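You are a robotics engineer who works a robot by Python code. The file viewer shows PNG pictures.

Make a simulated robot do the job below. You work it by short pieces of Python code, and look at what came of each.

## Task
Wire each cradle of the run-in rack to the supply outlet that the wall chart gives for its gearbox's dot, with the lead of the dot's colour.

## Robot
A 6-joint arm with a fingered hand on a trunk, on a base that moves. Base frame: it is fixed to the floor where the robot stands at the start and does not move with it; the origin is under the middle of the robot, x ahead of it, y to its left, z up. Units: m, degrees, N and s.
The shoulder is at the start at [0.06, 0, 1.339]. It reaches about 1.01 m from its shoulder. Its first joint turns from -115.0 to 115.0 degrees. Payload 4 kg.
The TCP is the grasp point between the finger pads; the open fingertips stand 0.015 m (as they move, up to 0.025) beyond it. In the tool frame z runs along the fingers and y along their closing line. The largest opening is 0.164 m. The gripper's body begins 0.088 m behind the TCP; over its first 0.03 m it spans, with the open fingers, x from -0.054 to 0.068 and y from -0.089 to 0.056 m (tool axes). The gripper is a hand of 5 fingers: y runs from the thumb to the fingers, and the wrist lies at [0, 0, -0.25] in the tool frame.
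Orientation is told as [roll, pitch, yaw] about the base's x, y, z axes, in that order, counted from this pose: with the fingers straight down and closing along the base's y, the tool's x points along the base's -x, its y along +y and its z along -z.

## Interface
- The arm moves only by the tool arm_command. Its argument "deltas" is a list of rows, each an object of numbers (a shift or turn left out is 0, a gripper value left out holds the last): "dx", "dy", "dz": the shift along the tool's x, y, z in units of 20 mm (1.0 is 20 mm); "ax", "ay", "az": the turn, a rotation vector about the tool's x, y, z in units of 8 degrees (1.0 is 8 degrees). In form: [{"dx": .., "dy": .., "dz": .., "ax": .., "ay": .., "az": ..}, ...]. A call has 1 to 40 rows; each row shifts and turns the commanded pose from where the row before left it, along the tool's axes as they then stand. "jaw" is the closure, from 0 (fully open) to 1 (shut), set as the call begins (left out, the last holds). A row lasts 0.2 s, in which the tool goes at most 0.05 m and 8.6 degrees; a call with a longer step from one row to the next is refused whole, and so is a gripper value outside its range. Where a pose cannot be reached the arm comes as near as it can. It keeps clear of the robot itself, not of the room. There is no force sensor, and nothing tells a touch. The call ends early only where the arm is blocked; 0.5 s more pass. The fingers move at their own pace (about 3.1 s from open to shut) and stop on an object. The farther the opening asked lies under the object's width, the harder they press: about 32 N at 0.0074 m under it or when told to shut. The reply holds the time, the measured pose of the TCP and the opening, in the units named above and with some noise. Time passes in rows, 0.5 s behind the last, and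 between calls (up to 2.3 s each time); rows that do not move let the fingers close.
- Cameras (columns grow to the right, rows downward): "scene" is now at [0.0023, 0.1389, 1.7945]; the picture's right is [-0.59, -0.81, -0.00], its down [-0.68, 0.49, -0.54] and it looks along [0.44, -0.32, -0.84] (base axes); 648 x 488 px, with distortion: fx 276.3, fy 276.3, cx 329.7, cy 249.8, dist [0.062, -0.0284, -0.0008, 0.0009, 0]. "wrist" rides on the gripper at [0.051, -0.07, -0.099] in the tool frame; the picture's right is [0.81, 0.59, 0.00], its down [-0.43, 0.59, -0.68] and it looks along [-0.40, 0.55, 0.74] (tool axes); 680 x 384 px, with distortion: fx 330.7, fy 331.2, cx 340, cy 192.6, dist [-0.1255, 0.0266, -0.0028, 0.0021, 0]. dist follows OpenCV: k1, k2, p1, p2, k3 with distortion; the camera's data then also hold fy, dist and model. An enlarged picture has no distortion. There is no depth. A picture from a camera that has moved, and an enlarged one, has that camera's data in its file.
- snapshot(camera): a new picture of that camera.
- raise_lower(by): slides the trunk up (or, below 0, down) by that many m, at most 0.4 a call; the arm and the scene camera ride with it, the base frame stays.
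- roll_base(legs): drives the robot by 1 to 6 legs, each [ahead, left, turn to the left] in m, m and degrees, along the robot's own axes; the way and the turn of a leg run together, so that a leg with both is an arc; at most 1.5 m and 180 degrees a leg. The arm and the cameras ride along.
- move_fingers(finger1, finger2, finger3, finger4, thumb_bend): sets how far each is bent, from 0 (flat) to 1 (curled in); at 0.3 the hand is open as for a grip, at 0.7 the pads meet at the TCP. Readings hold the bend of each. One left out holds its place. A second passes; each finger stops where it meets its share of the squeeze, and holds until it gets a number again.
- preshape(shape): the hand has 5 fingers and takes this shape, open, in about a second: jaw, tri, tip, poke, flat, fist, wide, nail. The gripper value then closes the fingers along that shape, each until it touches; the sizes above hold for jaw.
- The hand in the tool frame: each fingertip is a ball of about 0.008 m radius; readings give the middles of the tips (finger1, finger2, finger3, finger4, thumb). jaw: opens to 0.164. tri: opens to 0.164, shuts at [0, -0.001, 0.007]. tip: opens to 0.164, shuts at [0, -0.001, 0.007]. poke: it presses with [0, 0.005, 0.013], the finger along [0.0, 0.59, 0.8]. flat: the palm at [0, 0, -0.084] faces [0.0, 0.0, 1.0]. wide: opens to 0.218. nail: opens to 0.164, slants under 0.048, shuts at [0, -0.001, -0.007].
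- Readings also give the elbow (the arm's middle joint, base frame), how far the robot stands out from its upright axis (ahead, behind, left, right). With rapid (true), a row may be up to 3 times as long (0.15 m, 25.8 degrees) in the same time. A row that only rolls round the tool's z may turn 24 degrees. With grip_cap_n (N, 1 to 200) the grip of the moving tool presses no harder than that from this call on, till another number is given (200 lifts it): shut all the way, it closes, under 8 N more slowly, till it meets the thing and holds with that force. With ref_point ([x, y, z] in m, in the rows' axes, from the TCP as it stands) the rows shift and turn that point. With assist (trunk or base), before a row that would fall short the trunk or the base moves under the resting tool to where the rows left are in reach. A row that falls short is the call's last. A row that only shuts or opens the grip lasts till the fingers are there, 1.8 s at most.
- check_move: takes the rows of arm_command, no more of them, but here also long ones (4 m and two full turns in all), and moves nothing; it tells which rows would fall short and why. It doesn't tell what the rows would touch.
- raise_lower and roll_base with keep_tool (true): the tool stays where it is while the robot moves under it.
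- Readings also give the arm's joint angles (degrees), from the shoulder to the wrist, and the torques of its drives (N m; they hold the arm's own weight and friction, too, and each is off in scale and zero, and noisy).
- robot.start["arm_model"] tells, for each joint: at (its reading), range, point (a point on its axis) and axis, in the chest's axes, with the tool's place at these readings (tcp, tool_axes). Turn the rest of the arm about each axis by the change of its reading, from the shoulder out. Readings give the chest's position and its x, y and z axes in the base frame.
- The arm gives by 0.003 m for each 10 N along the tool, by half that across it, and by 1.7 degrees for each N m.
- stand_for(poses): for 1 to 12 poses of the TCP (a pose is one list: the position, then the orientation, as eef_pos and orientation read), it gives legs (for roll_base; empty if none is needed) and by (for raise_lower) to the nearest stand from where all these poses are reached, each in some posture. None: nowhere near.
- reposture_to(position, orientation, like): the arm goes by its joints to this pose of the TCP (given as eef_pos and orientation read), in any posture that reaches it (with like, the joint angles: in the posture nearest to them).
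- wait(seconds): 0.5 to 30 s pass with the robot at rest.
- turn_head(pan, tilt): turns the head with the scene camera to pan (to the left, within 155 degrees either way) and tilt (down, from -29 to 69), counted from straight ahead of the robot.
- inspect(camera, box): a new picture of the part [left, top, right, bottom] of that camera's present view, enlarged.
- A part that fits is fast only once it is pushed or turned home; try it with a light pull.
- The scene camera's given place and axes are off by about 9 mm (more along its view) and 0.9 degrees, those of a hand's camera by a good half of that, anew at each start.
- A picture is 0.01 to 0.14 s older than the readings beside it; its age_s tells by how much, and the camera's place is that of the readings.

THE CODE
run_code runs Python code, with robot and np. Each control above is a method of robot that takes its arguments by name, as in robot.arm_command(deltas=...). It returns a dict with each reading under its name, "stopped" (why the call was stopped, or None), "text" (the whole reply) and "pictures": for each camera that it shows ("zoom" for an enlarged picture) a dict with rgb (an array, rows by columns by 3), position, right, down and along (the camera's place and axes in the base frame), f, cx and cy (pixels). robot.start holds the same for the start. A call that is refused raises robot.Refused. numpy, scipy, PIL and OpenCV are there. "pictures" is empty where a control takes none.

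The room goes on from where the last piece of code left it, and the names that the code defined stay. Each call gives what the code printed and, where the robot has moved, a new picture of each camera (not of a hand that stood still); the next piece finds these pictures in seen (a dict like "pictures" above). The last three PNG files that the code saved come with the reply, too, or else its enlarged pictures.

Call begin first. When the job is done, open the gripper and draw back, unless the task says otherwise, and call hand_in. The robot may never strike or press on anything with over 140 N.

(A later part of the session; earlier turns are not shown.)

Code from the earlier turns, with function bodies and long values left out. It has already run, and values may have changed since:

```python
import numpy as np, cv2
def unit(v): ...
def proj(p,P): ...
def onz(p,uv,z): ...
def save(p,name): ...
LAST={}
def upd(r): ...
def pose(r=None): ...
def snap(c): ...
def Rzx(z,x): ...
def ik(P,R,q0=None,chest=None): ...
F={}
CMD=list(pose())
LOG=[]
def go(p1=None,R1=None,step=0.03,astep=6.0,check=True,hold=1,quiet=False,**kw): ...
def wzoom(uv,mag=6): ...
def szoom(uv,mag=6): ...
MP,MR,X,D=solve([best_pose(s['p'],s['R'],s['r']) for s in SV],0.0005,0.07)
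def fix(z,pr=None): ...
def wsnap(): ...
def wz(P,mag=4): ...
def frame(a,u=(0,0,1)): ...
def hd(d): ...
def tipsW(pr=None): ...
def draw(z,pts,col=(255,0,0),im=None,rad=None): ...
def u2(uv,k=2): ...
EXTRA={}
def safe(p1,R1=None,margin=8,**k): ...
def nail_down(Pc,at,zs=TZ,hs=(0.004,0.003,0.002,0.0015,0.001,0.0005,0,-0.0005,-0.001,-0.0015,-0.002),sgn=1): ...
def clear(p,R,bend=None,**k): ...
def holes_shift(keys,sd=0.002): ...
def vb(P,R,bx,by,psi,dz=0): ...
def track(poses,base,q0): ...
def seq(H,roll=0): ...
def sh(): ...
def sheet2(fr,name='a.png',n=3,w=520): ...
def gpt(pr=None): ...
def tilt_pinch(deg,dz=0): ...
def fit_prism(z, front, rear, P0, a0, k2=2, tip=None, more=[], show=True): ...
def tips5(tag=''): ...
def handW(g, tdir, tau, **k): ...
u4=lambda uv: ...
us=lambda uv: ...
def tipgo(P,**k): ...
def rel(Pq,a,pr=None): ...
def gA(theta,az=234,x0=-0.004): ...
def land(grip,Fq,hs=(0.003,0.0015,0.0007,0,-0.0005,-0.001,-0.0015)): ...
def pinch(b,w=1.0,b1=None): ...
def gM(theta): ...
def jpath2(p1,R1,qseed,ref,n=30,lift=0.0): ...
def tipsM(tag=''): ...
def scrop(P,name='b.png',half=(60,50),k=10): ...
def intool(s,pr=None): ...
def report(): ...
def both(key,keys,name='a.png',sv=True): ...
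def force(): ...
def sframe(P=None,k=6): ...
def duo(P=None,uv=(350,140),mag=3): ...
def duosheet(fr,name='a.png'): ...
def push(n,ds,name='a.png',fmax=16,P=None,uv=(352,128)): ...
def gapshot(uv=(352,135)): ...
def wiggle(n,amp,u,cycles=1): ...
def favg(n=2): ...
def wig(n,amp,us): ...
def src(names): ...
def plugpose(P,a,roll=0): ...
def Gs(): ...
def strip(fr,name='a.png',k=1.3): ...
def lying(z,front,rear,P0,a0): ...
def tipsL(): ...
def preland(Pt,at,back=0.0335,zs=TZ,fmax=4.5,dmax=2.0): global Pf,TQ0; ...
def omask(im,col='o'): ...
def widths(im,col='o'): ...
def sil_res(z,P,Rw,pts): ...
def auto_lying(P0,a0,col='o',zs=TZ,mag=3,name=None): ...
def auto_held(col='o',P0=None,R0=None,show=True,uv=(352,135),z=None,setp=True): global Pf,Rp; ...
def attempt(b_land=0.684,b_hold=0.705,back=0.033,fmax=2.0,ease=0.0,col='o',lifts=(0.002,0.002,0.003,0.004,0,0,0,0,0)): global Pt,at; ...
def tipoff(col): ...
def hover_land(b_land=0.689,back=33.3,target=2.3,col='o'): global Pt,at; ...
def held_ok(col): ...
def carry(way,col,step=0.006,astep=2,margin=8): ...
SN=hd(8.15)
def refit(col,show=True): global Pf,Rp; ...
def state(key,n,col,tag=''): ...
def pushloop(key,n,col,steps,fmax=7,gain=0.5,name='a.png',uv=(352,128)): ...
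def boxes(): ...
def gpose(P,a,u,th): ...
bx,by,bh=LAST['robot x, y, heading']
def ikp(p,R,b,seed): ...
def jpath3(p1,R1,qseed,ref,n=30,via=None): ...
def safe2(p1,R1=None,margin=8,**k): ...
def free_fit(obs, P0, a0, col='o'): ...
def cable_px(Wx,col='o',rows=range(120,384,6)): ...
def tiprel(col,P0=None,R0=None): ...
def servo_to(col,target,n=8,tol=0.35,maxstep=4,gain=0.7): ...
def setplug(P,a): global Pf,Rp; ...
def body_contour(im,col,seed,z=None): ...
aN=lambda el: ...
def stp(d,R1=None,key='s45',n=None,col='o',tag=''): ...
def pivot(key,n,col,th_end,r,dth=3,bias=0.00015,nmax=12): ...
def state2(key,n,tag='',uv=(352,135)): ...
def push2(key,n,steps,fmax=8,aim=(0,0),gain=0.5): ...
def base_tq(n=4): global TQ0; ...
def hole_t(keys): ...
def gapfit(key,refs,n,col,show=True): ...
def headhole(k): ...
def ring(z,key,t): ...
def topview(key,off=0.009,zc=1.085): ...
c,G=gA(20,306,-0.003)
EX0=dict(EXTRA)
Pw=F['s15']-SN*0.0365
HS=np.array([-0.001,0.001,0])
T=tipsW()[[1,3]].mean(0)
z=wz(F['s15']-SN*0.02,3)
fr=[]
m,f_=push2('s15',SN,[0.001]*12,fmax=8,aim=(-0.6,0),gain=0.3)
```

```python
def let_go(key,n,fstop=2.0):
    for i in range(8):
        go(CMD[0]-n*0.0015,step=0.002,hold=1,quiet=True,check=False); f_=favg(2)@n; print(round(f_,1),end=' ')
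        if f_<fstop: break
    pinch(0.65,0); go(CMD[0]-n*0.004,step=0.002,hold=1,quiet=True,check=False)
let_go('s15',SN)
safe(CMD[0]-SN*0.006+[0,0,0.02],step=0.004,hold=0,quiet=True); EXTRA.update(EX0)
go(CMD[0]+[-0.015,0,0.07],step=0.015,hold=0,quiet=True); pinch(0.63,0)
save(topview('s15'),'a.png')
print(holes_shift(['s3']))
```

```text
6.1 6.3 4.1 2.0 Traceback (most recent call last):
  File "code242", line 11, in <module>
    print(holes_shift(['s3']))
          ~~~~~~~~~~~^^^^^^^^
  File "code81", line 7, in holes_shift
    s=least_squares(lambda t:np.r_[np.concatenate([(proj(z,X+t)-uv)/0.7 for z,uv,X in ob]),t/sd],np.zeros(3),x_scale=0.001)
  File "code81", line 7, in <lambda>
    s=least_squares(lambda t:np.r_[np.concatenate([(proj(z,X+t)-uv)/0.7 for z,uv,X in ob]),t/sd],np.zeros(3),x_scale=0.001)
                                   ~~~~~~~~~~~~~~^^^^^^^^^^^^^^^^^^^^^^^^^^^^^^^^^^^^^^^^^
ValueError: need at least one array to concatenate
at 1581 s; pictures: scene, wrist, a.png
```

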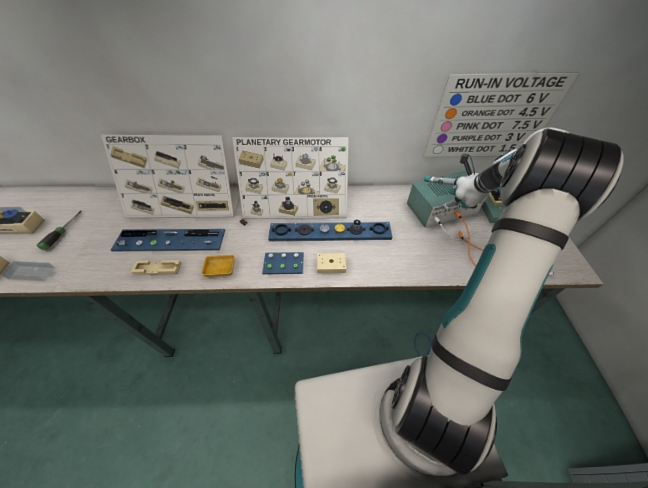

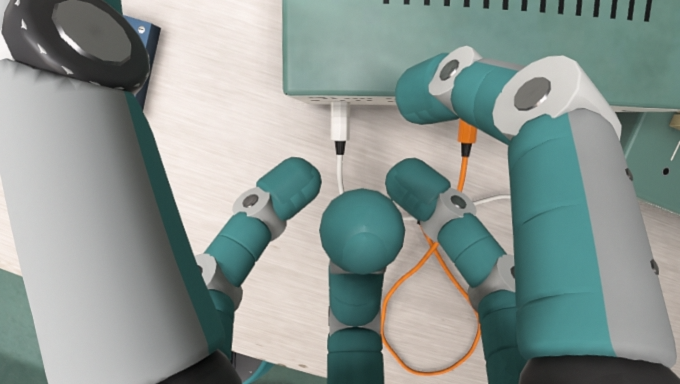

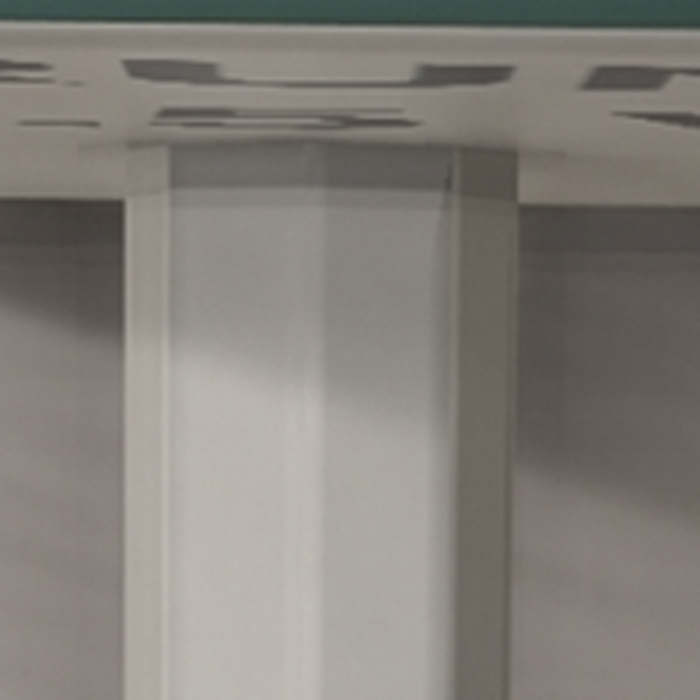

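```python
safe2(*gpose([0.36,-0.17,1.0],SN,[0,0,1],60),step=0.03,hold=0,quiet=True)
safe2(*gpose([0.24,-0.17,0.90],SN,[0,0,1],60),step=0.03,hold=2); pinch(0.45,0); go(hold=2,quiet=True); go(hold=2,quiet=True)
W=wsnap(); save(cv2.resize(W['rgb'],None,fx=2,fy=2,interpolation=cv2.INTER_CUBIC),'a.png')
z=wz([0.36,-0.18,0],3); save(cv2.resize(z['rgb'],None,fx=2,fy=2,interpolation=cv2.INTER_CUBIC),'b.png')
```

```text
t 1586.1 err mm [-1.3  0.8  1.6] deg [0.11 0.01 0.29] q [78.2, 25.3, 0.0, 121.1, 47.6, 42.4, 18.9] chest [-0.0364, 0.2458, 1.1398]
at 1589 s; pictures: scene, wrist, a.png, b.png
```

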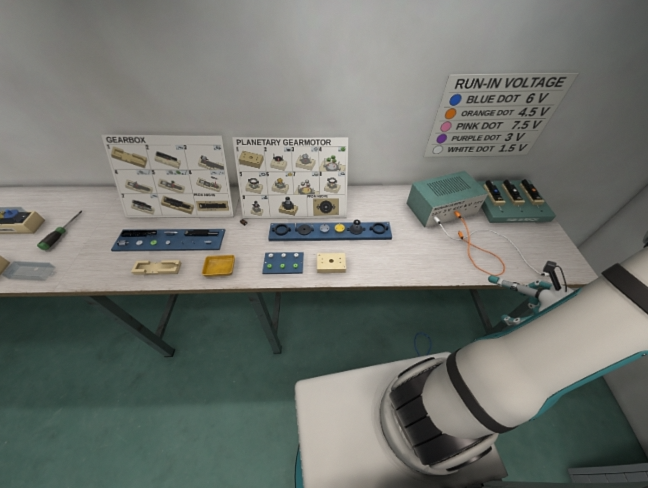

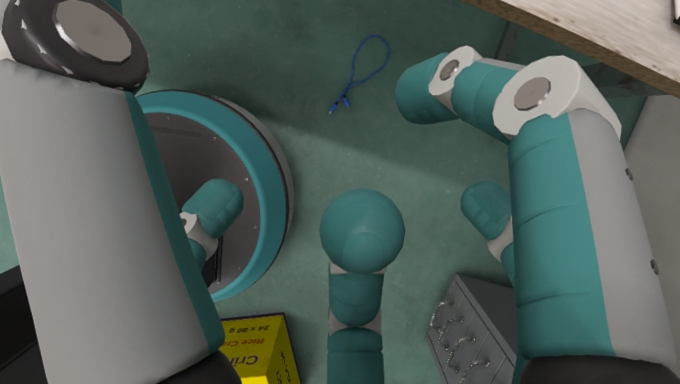

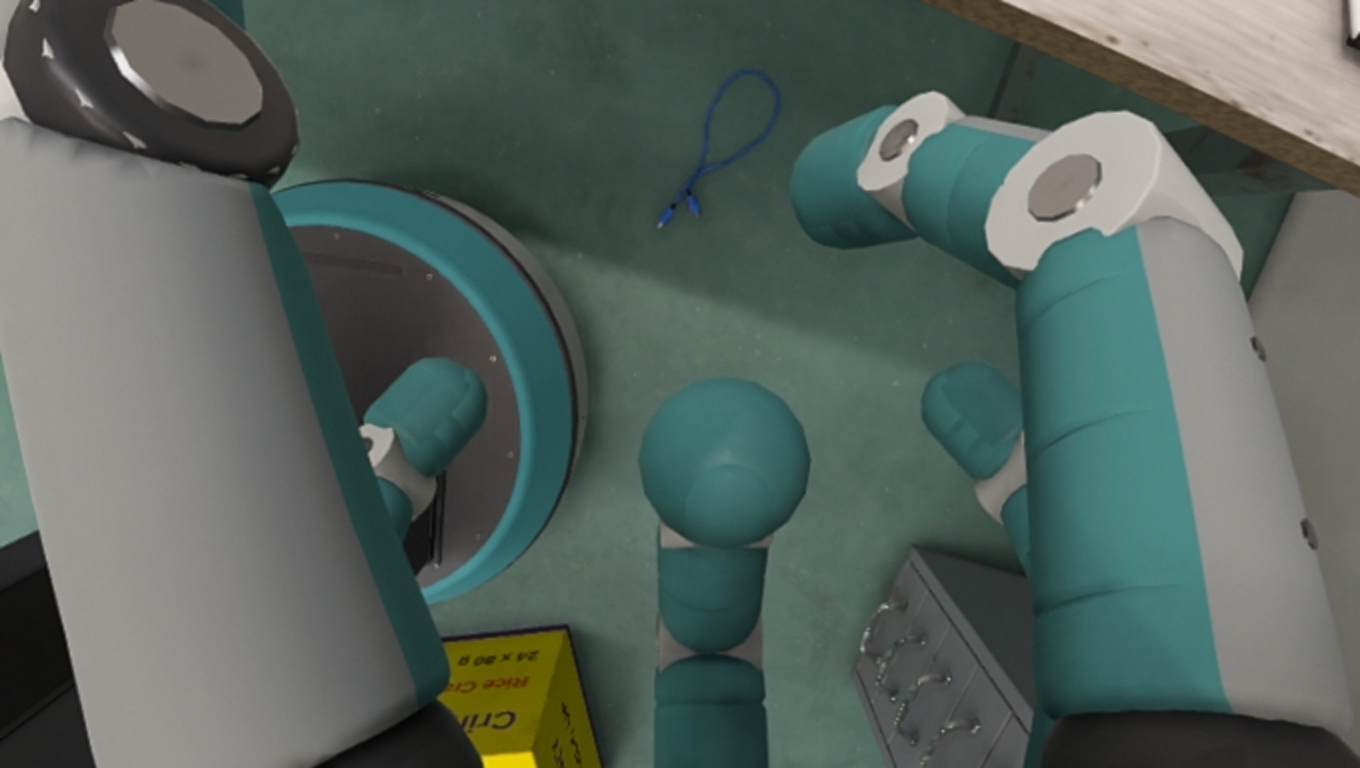

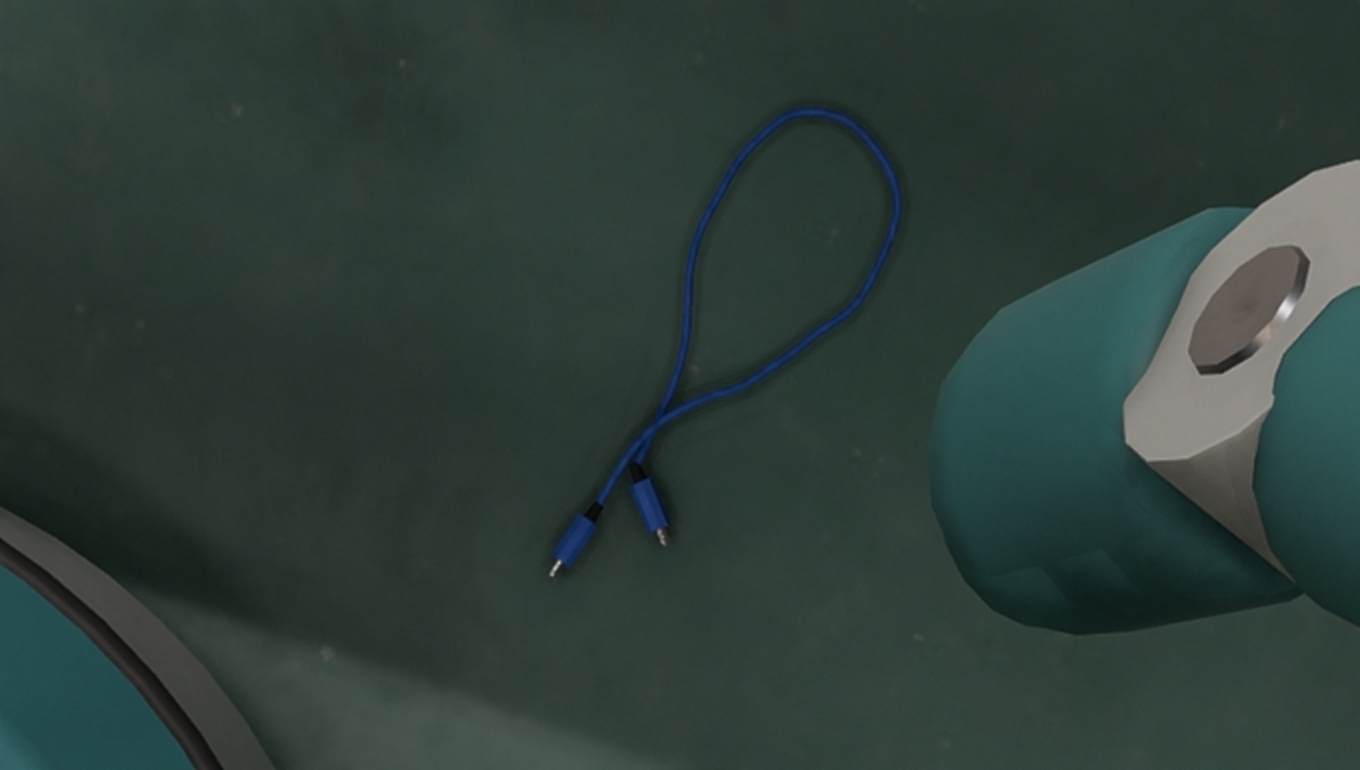

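```python
A1=onz(z,u2((552,575),2),0.0064); A2=onz(z,u2((600,503),2),0.0064); aA=unit(A1-A2); print('A',A1,A2,np.linalg.norm(A1-A2),np.degrees(np.arctan2(aA[1],aA[0])))
B1=onz(z,u2((665,545),2),0.0064); B2=onz(z,u2((635,464),2),0.0064); print('B',B1,B2)
for nm,uv in (('box',(568,627)),('box2',(440,640)),('cab',(913,548)),('cab2',(853,672)),('base',(588,400)),('base2',(480,215))): print(nm,onz(W,u2(uv,2),0.0),onz(W,u2(uv,2),0.25))
PA=A1-aA*0.009; MA=PA-aA*0.013
for dz in (-0.5,-0.58,-0.66):
    for sg in (1,-1):
        R=Rzx([0,0,-1],aA*sg); yaw=np.degrees(np.arctan2(-R[1,0],-R[0,0]))
        q,e=ik(*vb(MA,R,bx,by,bh,dz),np.array([52,60,0,90,0,30,((-90-52-yaw)+180)%360-180])); print(dz,sg,q.round(0),round(e,2))
print(robot.stand_for(poses=[list(MA)+[0,0,float(np.degrees(np.arctan2(-aA[1],-aA[0])))]])['text'])
```

```text
A [ 0.2626 -0.1263  0.0064] [ 0.3032 -0.1461  0.0064] 0.04509280695491519 154.00122043793186
B [ 0.2871 -0.1835  0.0064] [ 0.3256 -0.1614  0.0064]
box [-0.4477 -0.0627  0.    ] [-0.2769 -0.0863  0.25  ]
box2 [-0.5196  0.1702  0.    ] [-0.3314  0.0904  0.25  ]
cab [-0.2024 -0.6405  0.    ] [-0.0909 -0.5246  0.25  ]
cab2 [-0.4665 -0.5937  0.    ] [-0.2912 -0.4891  0.25  ]
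base [-0.0226 -0.0513  0.    ] [ 0.0455 -0.0776  0.25  ]
base2 [0.2433 0.1517 0.    ] [0.2473 0.0764 0.25  ]
-0.5 1 [  56.   82.    0.   88.    0.   10. -120.] 0.0
-0.5 -1 [56. 82.  0. 88.  0. 10. 60.] 0.0
-0.58 1 [  56.   70.    0.   99.    0.   11. -120.] 0.0
-0.58 -1 [56. 70.  0. 99.  0. 11. 60.] 0.0
-0.66 1 [  56.   58.    0.  107.    0.   15. -120.] 0.0
-0.66 -1 [ 56.  58.   0. 107.   0.  15.  60.] 0.0
legs: []
by: -0.5
at 1589 s; pictures: scene, wrist
```

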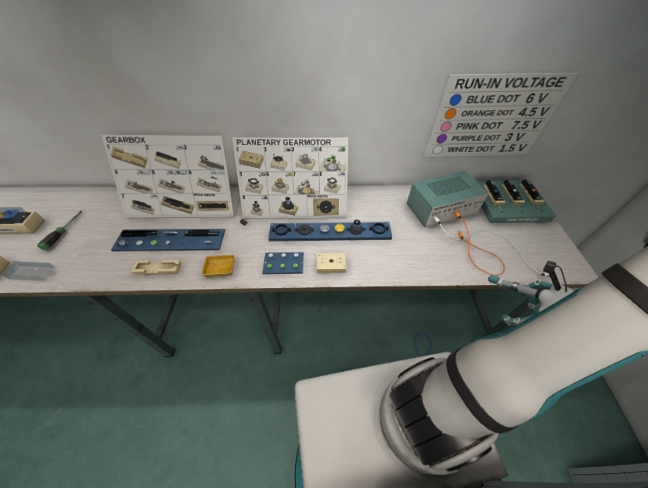

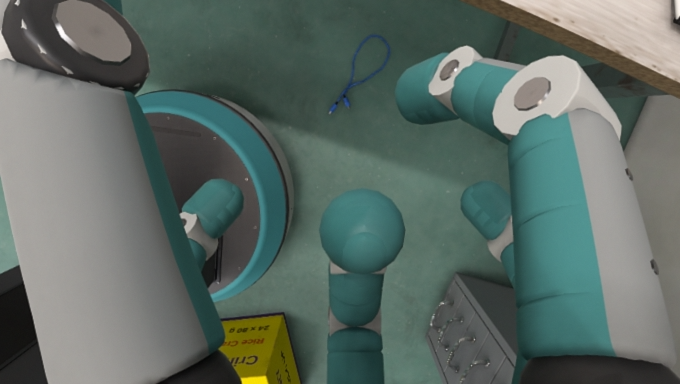

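```python
Rn=Rzx([0,0,-1],aA)
safe2(*gpose([0.19,-0.16,0.97],hd(60),[0,0,1],90),step=0.03,hold=0,quiet=True)
safe2(*gpose([0.19,-0.16,0.97],hd(135),[0,0,1],90),step=0.03,hold=0,quiet=True)
safe2(np.array([0.19,-0.16,0.95]),Rn,step=0.03,hold=1)
upd(robot.preshape(shape='nail')); upd(robot.arm_command(deltas=[{}]*8,jaw=0.7,grip_cap_n=5)); print(LAST['fingertips'],LAST['opening'])
def trunk(by):
    r=upd(robot.raise_lower(by=by)); upd(robot.wait(seconds=0.5)); CMD[:]=pose(); LOG.clear(); print(r['stopped'],LAST['eef_pos'],LAST['elbow'],LAST['chest position'],LAST['stands out'])
trunk(-0.3)
```

```text
t 1597.7 err mm [-0.4  0.7  0.6] deg [-0.09  0.04  0.2 ] q [67.7, 15.4, 0.0, 121.4, -0.1, 43.1, -131.8] chest [-0.0362, 0.2461, 1.1398]
[[0.1132, -0.0372, -0.0112], [0.019, 0.0279, -0.0075], [-0.0189, 0.0275, -0.007], [-0.1129, -0.037, -0.0107], [0.0001, -0.0333, -0.0069]] 0.0494
None [0.1897, -0.1592, 0.6512] [0.0756, 0.1223, 1.1722] [-0.0361, 0.2455, 0.8421] [0.325, 0.326, 0.308, 0.501]
at 1607 s; pictures: scene, wrist
```

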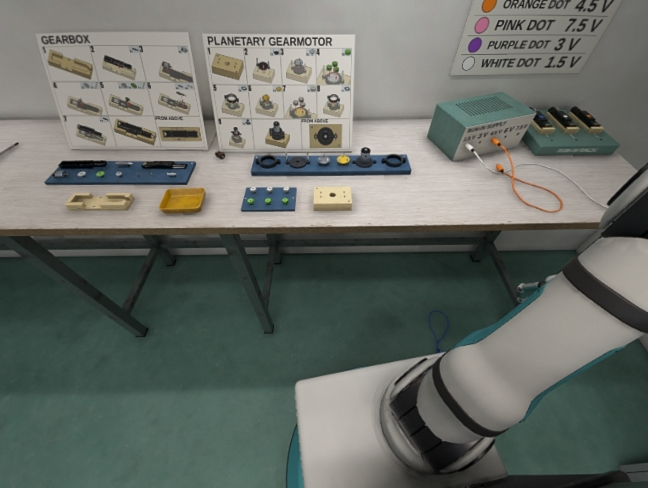

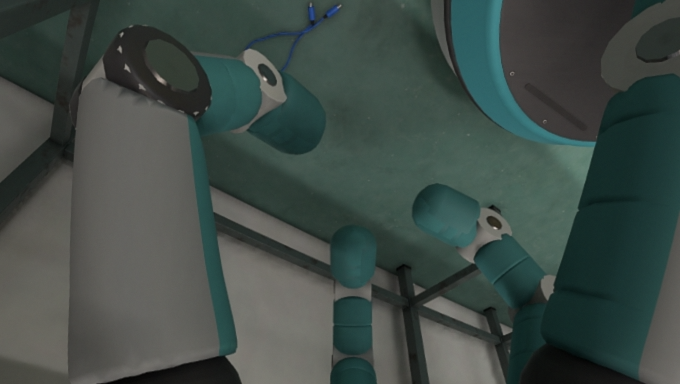

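```python
trunk(-0.345)
print(track([(MA+[-0.01,0,0.2],Rn),(MA+[0,0,0.05],Rn),(MA,Rn)],(bx,by,bh),LAST['joint angles']))
go(MA+[-0.01,-0.005,0.2],Rn,step=0.025,hold=0,check=True); go(MA+[0,0,0.045],Rn,step=0.02,hold=2); go(hold=2,quiet=True); go(hold=2,quiet=True)
print(LAST['elbow'])
W=wsnap(); z=fix(wzoom(proj(W,MA),2.5)); save(cv2.resize(z['rgb'],None,fx=2,fy=2,interpolation=cv2.INTER_CUBIC),'a.png')
```

```text
None [0.1909, -0.1586, 0.3065] [0.0759, 0.1218, 0.8295] [-0.0368, 0.2459, 0.4968] [0.325, 0.326, 0.308, 0.501]
[([57, 31, 0, 118, 0, 31, -121], 0.0), ([56, 53, 0, 110, 0, 18, -120], 0.0), ([56, 60, 0, 106, 0, 14, -120], 0.0)]
t 1614.4 err mm [-1.7  1.1 -0.6] deg [-0.05  0.13  0.1 ] q [57.2, 30.5, 0.0, 117.8, -0.2, 31.7, -121.1] chest [-0.0366, 0.2459, 0.4968]
t 1616.5 err mm [-0.9 -0.2 -0.4] deg [-0.05  0.13  0.1 ] q [55.9, 53.0, 0.0, 110.1, -0.3, 16.9, -119.7] chest [-0.0365, 0.2458, 0.4968]
[0.1948, -0.0069, 0.6777]
at 1618 s; pictures: scene, wrist, a.png
```

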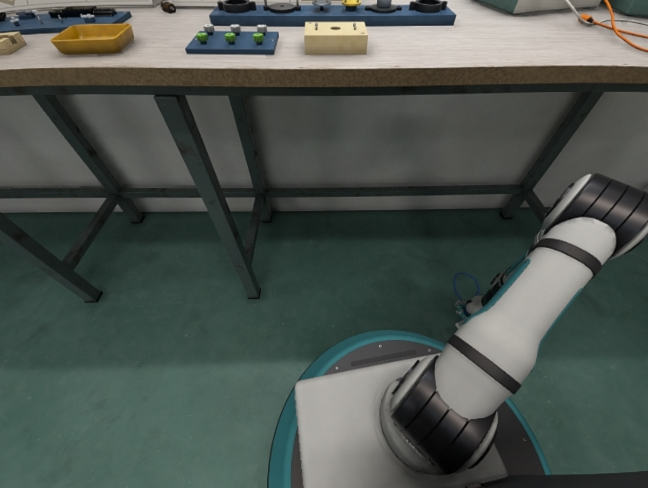

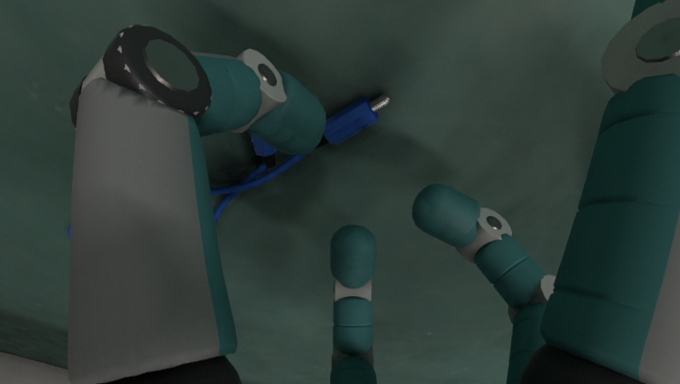

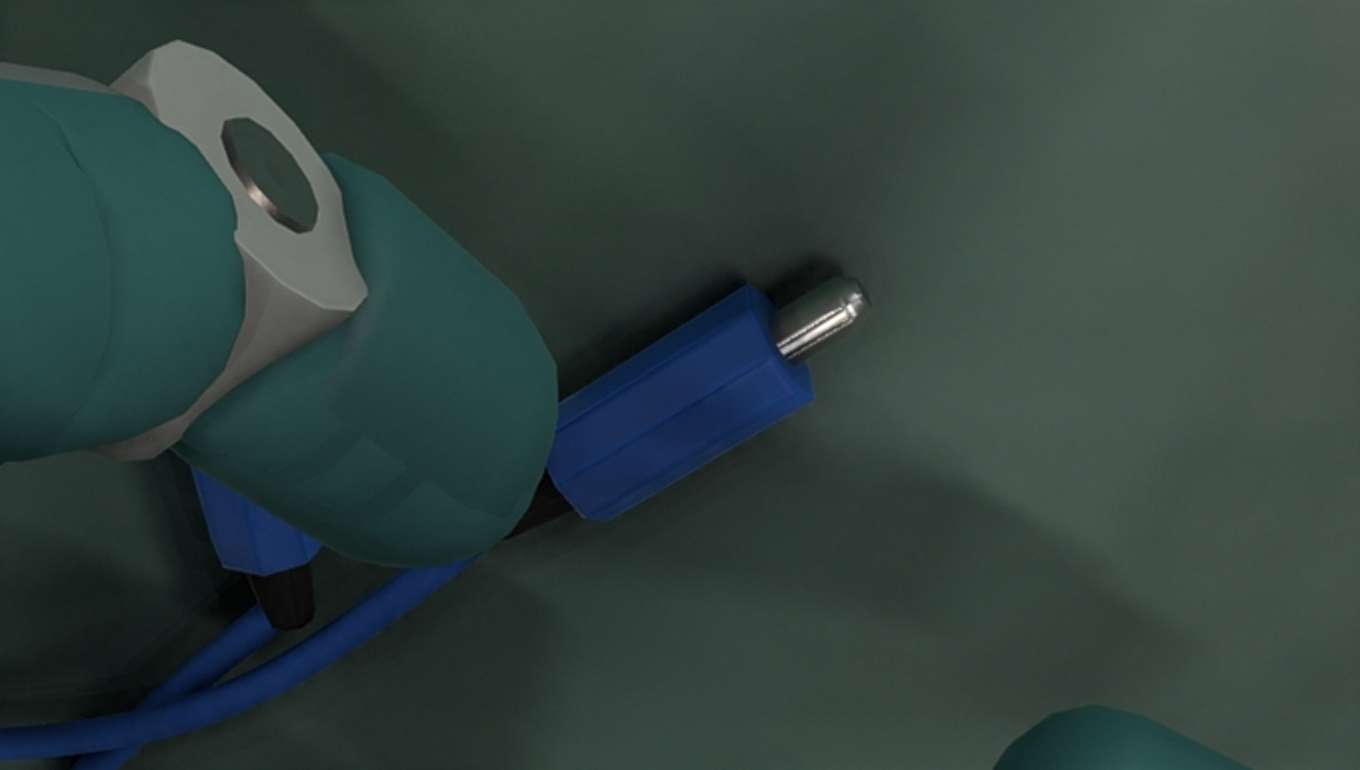

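```python
DARK=22
Pt,at=auto_lying(PA,aA,'b',zs=0.0,mag=3,name='a.png')
Pq,aq=free_fit([wz(Pt-at*0.013,4)],Pt,at,'b')
print(onz(z,u2((858,294),2),0.0064)-at*0.0085)
```

```text
lying [ 0.2728 -0.1297  0.0064] head 153.5 rms 2.64 197
fit [ 0.2724 -0.1293  0.005 ] [-0.837  0.52  -0.172] rms 2.82 [281]
[ 0.2717 -0.1302  0.0064]
at 1618 s; pictures: a.png
```

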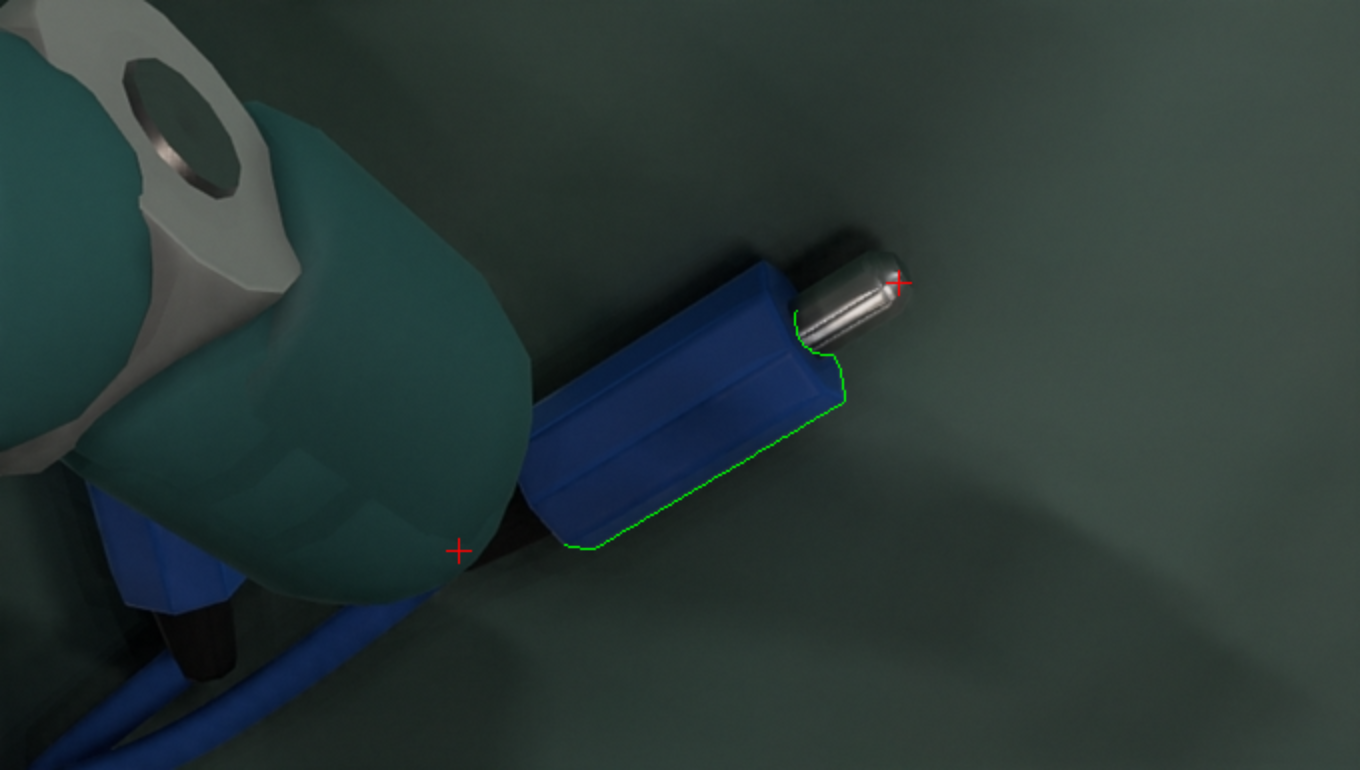

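```python
Pt=np.array([0.2722,-0.1300,0.0064]); at=hd(153.7)
nail_down(Pt-at*0.0135,at,zs=0.0,hs=(0.004,0.003,0.002,0.0015,0.001,0.0005,0,-0.0005,-0.001,-0.0015,-0.002,-0.003))
print(pose()[0]); W=wsnap(); z=fix(wzoom(proj(W,Pt-at*0.013),2)); save(cv2.resize(z['rgb'],None,fx=2,fy=2,interpolation=cv2.INTER_CUBIC),'a.png')
```

```text
t 1619.8 err mm [-1.7 -0.6 -0.8] deg [-0.09  0.04  0.4 ] q [55.5, 57.9, 0.0, 107.1, -0.3, 14.9, -119.3] chest [-0.0365, 0.2457, 0.4968]
[[0.013, 0.0162, -0.0067], [-0.012, 0.0165, -0.0071], [-0.0002, -0.0199, -0.007]] 0.0241
0.004 [-1.3  0.1  0.6] [[0.013, 0.0162, -0.0067], [-0.012, 0.0165, -0.0071], [-0.0002, -0.0199, -0.007]] -22.23 -5.62
0.003 [-4.2 -1.4  0.7] [[0.013, 0.0162, -0.0067], [-0.012, 0.0165, -0.0071], [-0.0002, -0.0199, -0.007]] -22.17 -5.4
0.002 [-1.7  0.5  0.8] [[0.013, 0.0162, -0.0067], [-0.012, 0.0165, -0.0071], [-0.0002, -0.0199, -0.007]] -22.43 -5.32
0.0015 [-2.3 -0.5 -1.4] [[0.013, 0.0162, -0.0067], [-0.012, 0.0165, -0.0071], [-0.0002, -0.0199, -0.007]] -23.11 -4.75
0.001 [-2.3 -0.6 -0.8] [[0.013, 0.0162, -0.0067], [-0.012, 0.0165, -0.0071], [-0.0002, -0.0199, -0.007]] -22.24 -4.89
0.0005 [-2.2 -0.9  0.2] [[0.013, 0.0162, -0.0067], [-0.012, 0.0165, -0.0071], [-0.0002, -0.0199, -0.007]] -21.75 -5.57
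0 [-2.1 -1.   0.3] [[0.0122, 0.0158, -0.0076], [-0.012, 0.0165, -0.0071], [-0.0002, -0.0199, -0.007]] -22.01 -3.94
touch
[ 0.2839 -0.1355  0.0003]
at 1627 s; pictures: scene, wrist, a.png
```

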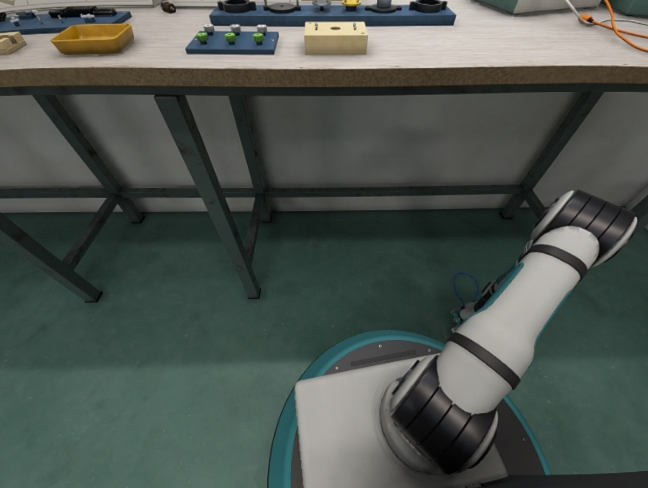

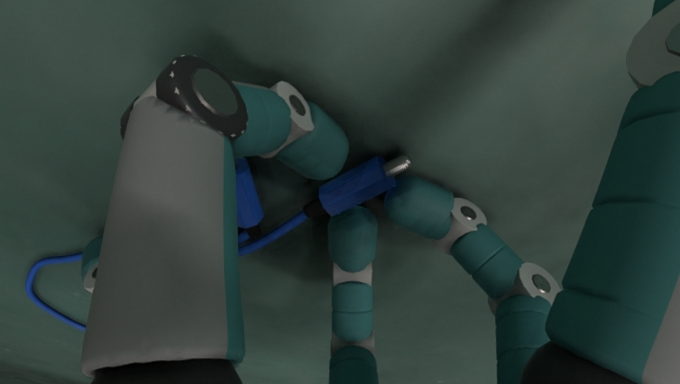

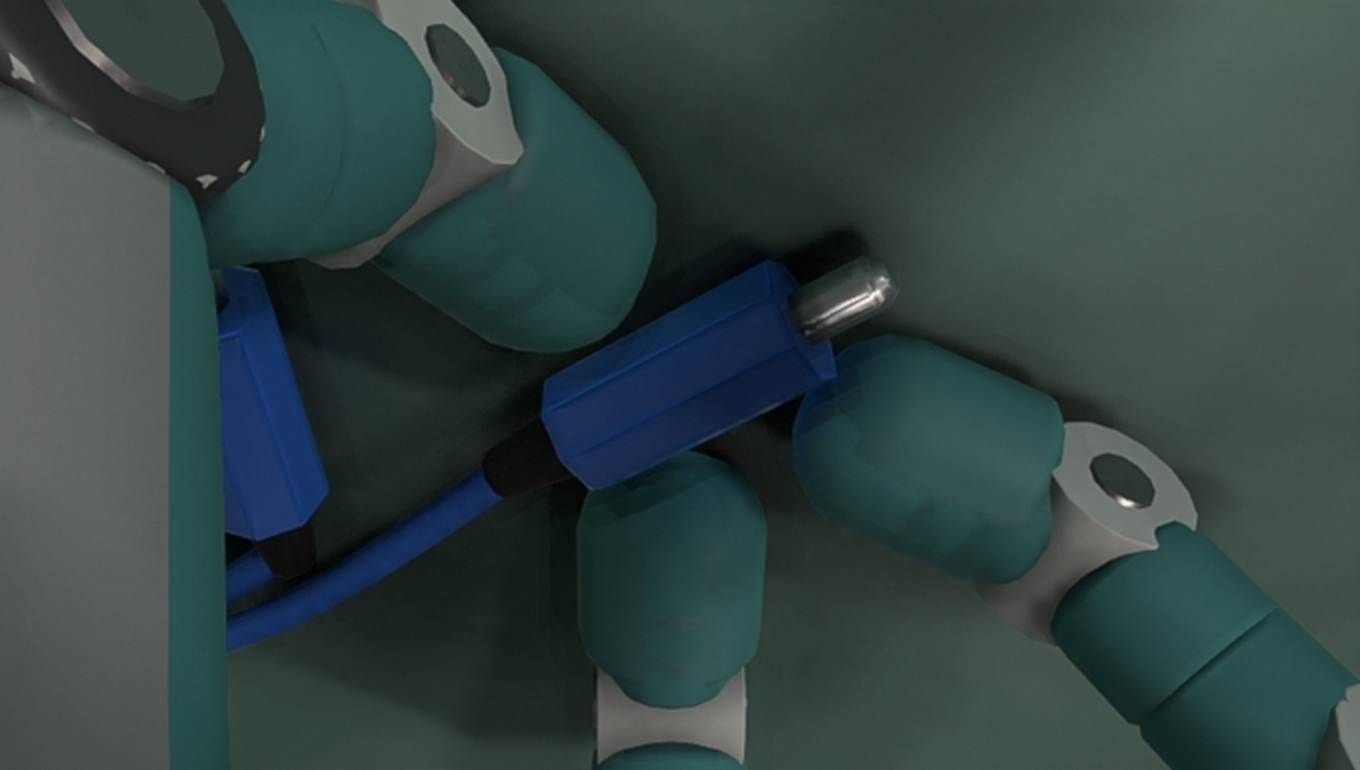

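```python
def Ns(): return wzoom((355,180),2.5)['rgb'][:,150:530]
fr=[]
upd(robot.arm_command(deltas=[{}]*10,jaw=1.0,grip_cap_n=5)); print(LAST['opening'],LAST['fingertips']); fr.append(Ns())
go(CMD[0]+[0,0,0.012],step=0.004,hold=2,quiet=True,check=False); print(LAST['opening']); fr.append(Ns())
go(CMD[0]+[0,0,0.04],step=0.008,hold=2,quiet=True,check=False); print(LAST['opening'],LAST['fingertips']); fr.append(Ns())
strip(fr,k=1.2)
```

```text
0.0098 [[0.1042, -0.0333, -0.004], [0.0077, 0.012, -0.0073], [-0.0084, 0.0123, -0.0066], [-0.1052, -0.0339, -0.0039], [-0.0001, -0.0128, -0.0064]]
0.0098
0.0098 [[0.0942, -0.0304, 0.003], [0.0077, 0.012, -0.0073], [-0.0084, 0.0123, -0.0066], [-0.0934, -0.0314, 0.0014], [-0.0001, -0.0128, -0.0064]]
at 1632 s; pictures: scene, wrist, a.png
```

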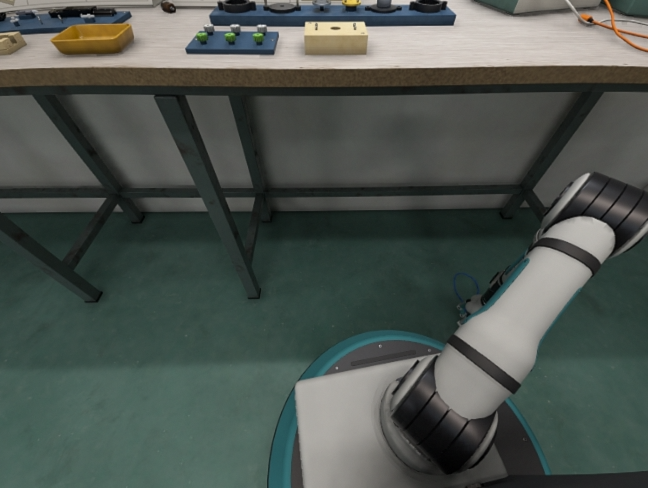

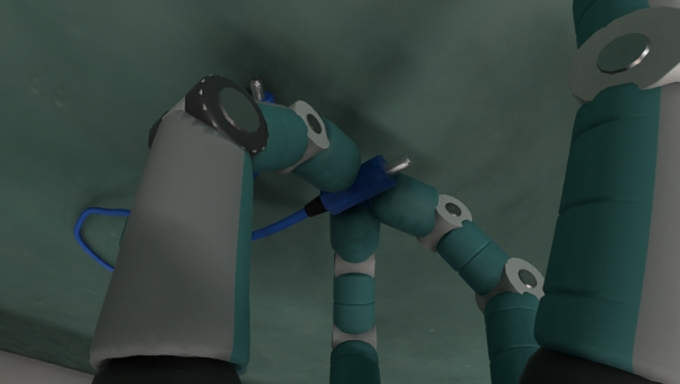

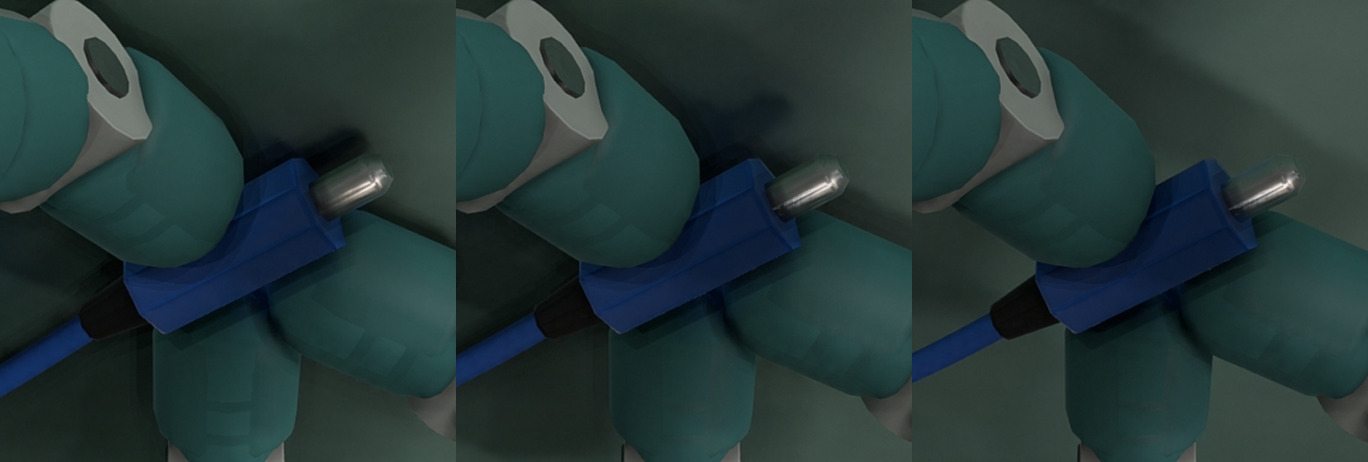

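```python
fr=[]
go(np.array([0.25,-0.15,0.18]),step=0.012,hold=0,quiet=True); go(np.array([0.19,-0.17,0.31]),step=0.012,hold=1); print(LAST['opening'],LAST['fingertips']); fr.append(Ns())
trunk(0.32); print(LAST['opening'],LAST['fingertips']); fr.append(Ns())
trunk(0.32); print(LAST['opening'],LAST['fingertips']); fr.append(Ns())
strip(fr,k=1.2)
```

```text
t 1639.4 err mm [-3.6  1.   0.1] deg [-0.05  0.13 -0.2 ] q [68.5, 16.4, 0.0, 119.5, -0.1, 44.1, -131.9] chest [-0.0368, 0.2459, 0.4968]
0.0096 [[0.0942, -0.0304, 0.003], [0.0077, 0.012, -0.0073], [-0.0084, 0.0123, -0.0066], [-0.0934, -0.0314, 0.0014], [-0.0001, -0.0128, -0.0064]]
None [0.1879, -0.1699, 0.6305] [0.0736, 0.1207, 1.1428] [-0.0368, 0.2471, 0.812] [0.308, 0.326, 0.308, 0.497]
0.0095 [[0.0942, -0.0304, 0.003], [0.0077, 0.0108, -0.0066], [-0.0084, 0.0123, -0.0066], [-0.0929, -0.0303, 0.0036], [-0.0001, -0.0128, -0.0064]]
None [0.1871, -0.1702, 0.9509] [0.0761, 0.123, 1.4631] [-0.0364, 0.2454, 1.1331] [0.308, 0.326, 0.308, 0.498]
0.0098 [[0.0942, -0.0304, 0.003], [0.0077, 0.012, -0.0067], [-0.0074, 0.0119, -0.0062], [-0.0929, -0.0303, 0.0036], [-0.0001, -0.0128, -0.0064]]
at 1650 s; pictures: scene, wrist, a.png
```

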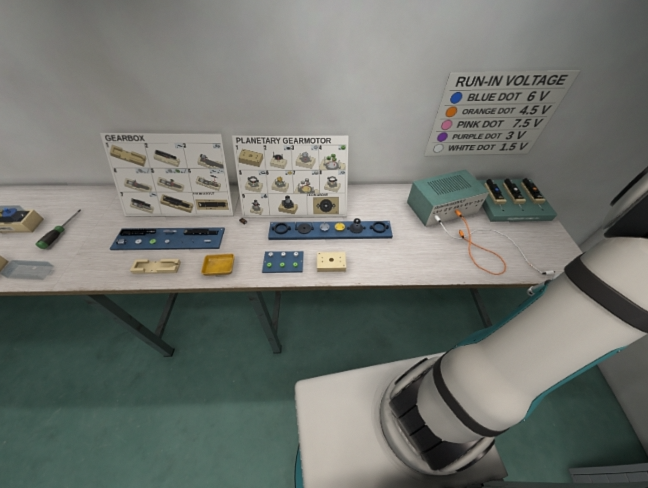

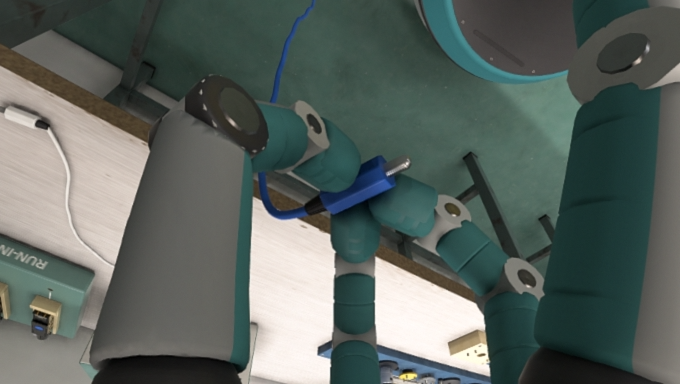

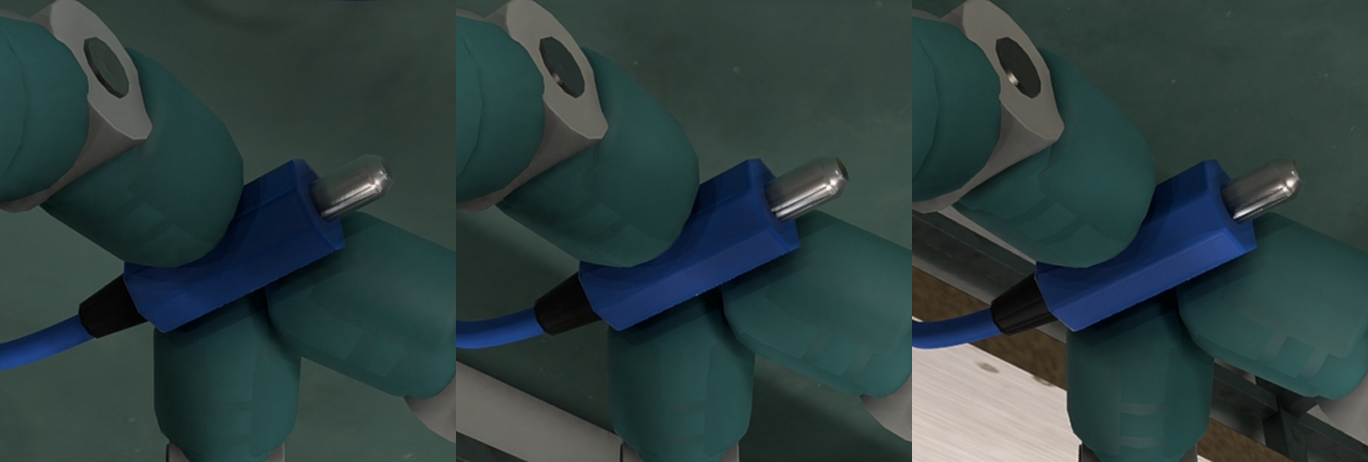

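```python
trunk(0.31)
Rn=Rzx([0,0,-1],hd(98))
go(np.array([0.24,-0.02,1.34]),Rn,step=0.012,astep=4,hold=1)
def roll(a,l,t=0):
    global bx,by,bh
    r=upd(robot.roll_base(legs=[[a,l,t]])); print(r['stopped']); upd(robot.wait(seconds=1.0)); CMD[:]=pose(); LOG.clear(); bx,by,bh=LAST['robot x, y, heading']; print(bx,by,bh,LAST['eef_pos'])
roll(0.0,-0.27); print(LAST['opening']); roll(0.05,0)
go(np.array([0.33,-0.26,1.40]),Rn,step=0.012,astep=4,hold=1)
upd(robot.turn_head(pan=-18,tilt=55)); print(LAST['opening'],LAST['fingertips'])
S=snap('scene'); s=szoom(proj(S,np.array([0.5,-0.25,0.9])),2.2); save(cv2.resize(s['rgb'],None,fx=2,fy=2,interpolation=cv2.INTER_CUBIC),'b.png')
```

```text
None [0.1877, -0.1694, 1.2597] [0.0737, 0.1203, 1.7707] [-0.0365, 0.2455, 1.4437] [0.308, 0.326, 0.308, 0.498]
t 1661.4 err mm [-1.5  0.7  1.8] deg [ 0.26 -0.37  0.6 ] q [51.3, -7.4, 0.0, 133.7, 0.5, 53.8, -60.1] chest [-0.0365, 0.2471, 1.4436]
None
-0.0348 -0.0173 0.3 [0.2395, -0.2856, 1.3414]
0.0092
None
0.0141 -0.0227 0.3 [0.29, -0.2846, 1.3409]
t 1670.6 err mm [ 0.7 -0.9 -0.3] deg [ 0.23 -0.17  0.3 ] q [43.9, -10.4, 0.0, 127.4, 0.4, 63.0, -52.1] chest [0.0155, -0.0207, 1.4447]
0.0092 [[0.0942, -0.0304, 0.003], [0.0077, 0.0108, -0.0063], [-0.0068, 0.0109, -0.0069], [-0.0929, -0.0303, 0.0036], [-0.0001, -0.0128, -0.0064]]
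at 1673 s; pictures: scene, wrist, b.png
```

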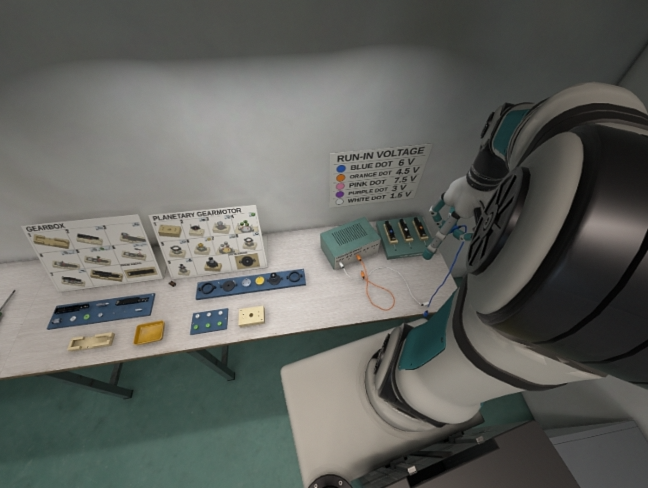

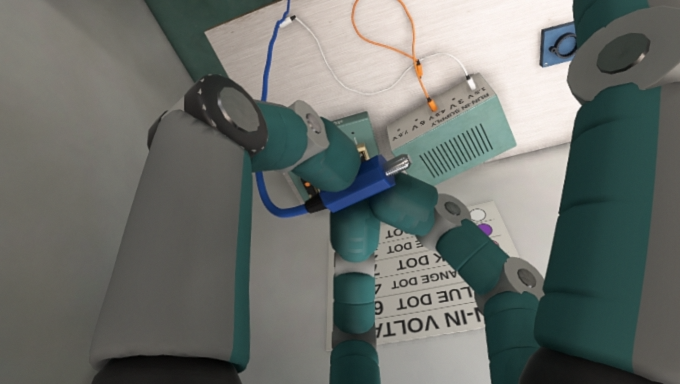

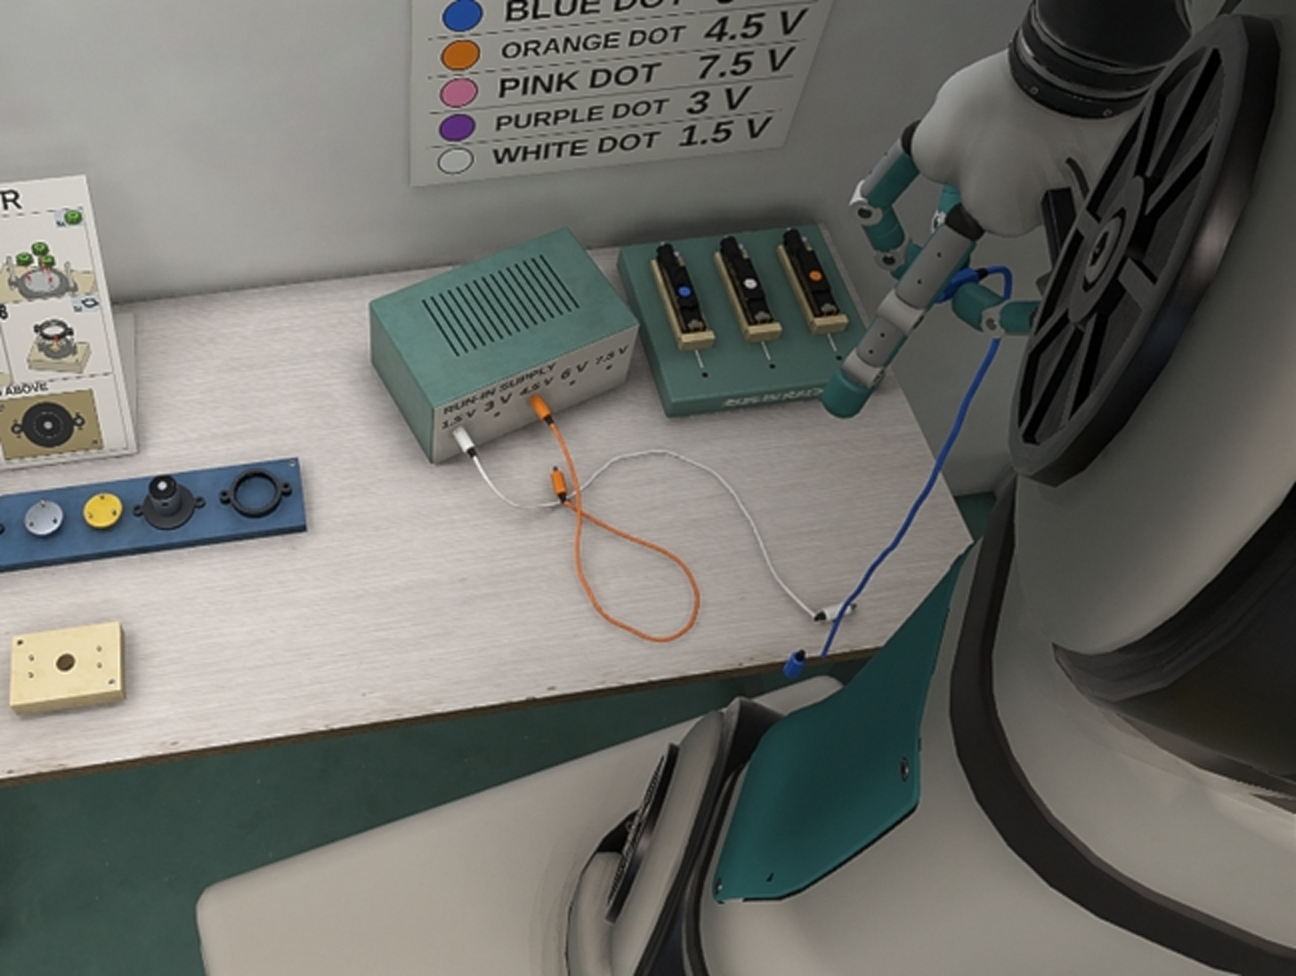

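```python
upd(robot.wait(seconds=5))
S=snap('scene'); s=szoom(proj(S,np.array([0.335,-0.31,0.87])),6); save(cv2.resize(s['rgb'],None,fx=2,fy=2,interpolation=cv2.INTER_CUBIC),'b.png'); print(LAST['opening'])
```

```text
0.0093
at 1681 s; pictures: scene, wrist, b.png
```

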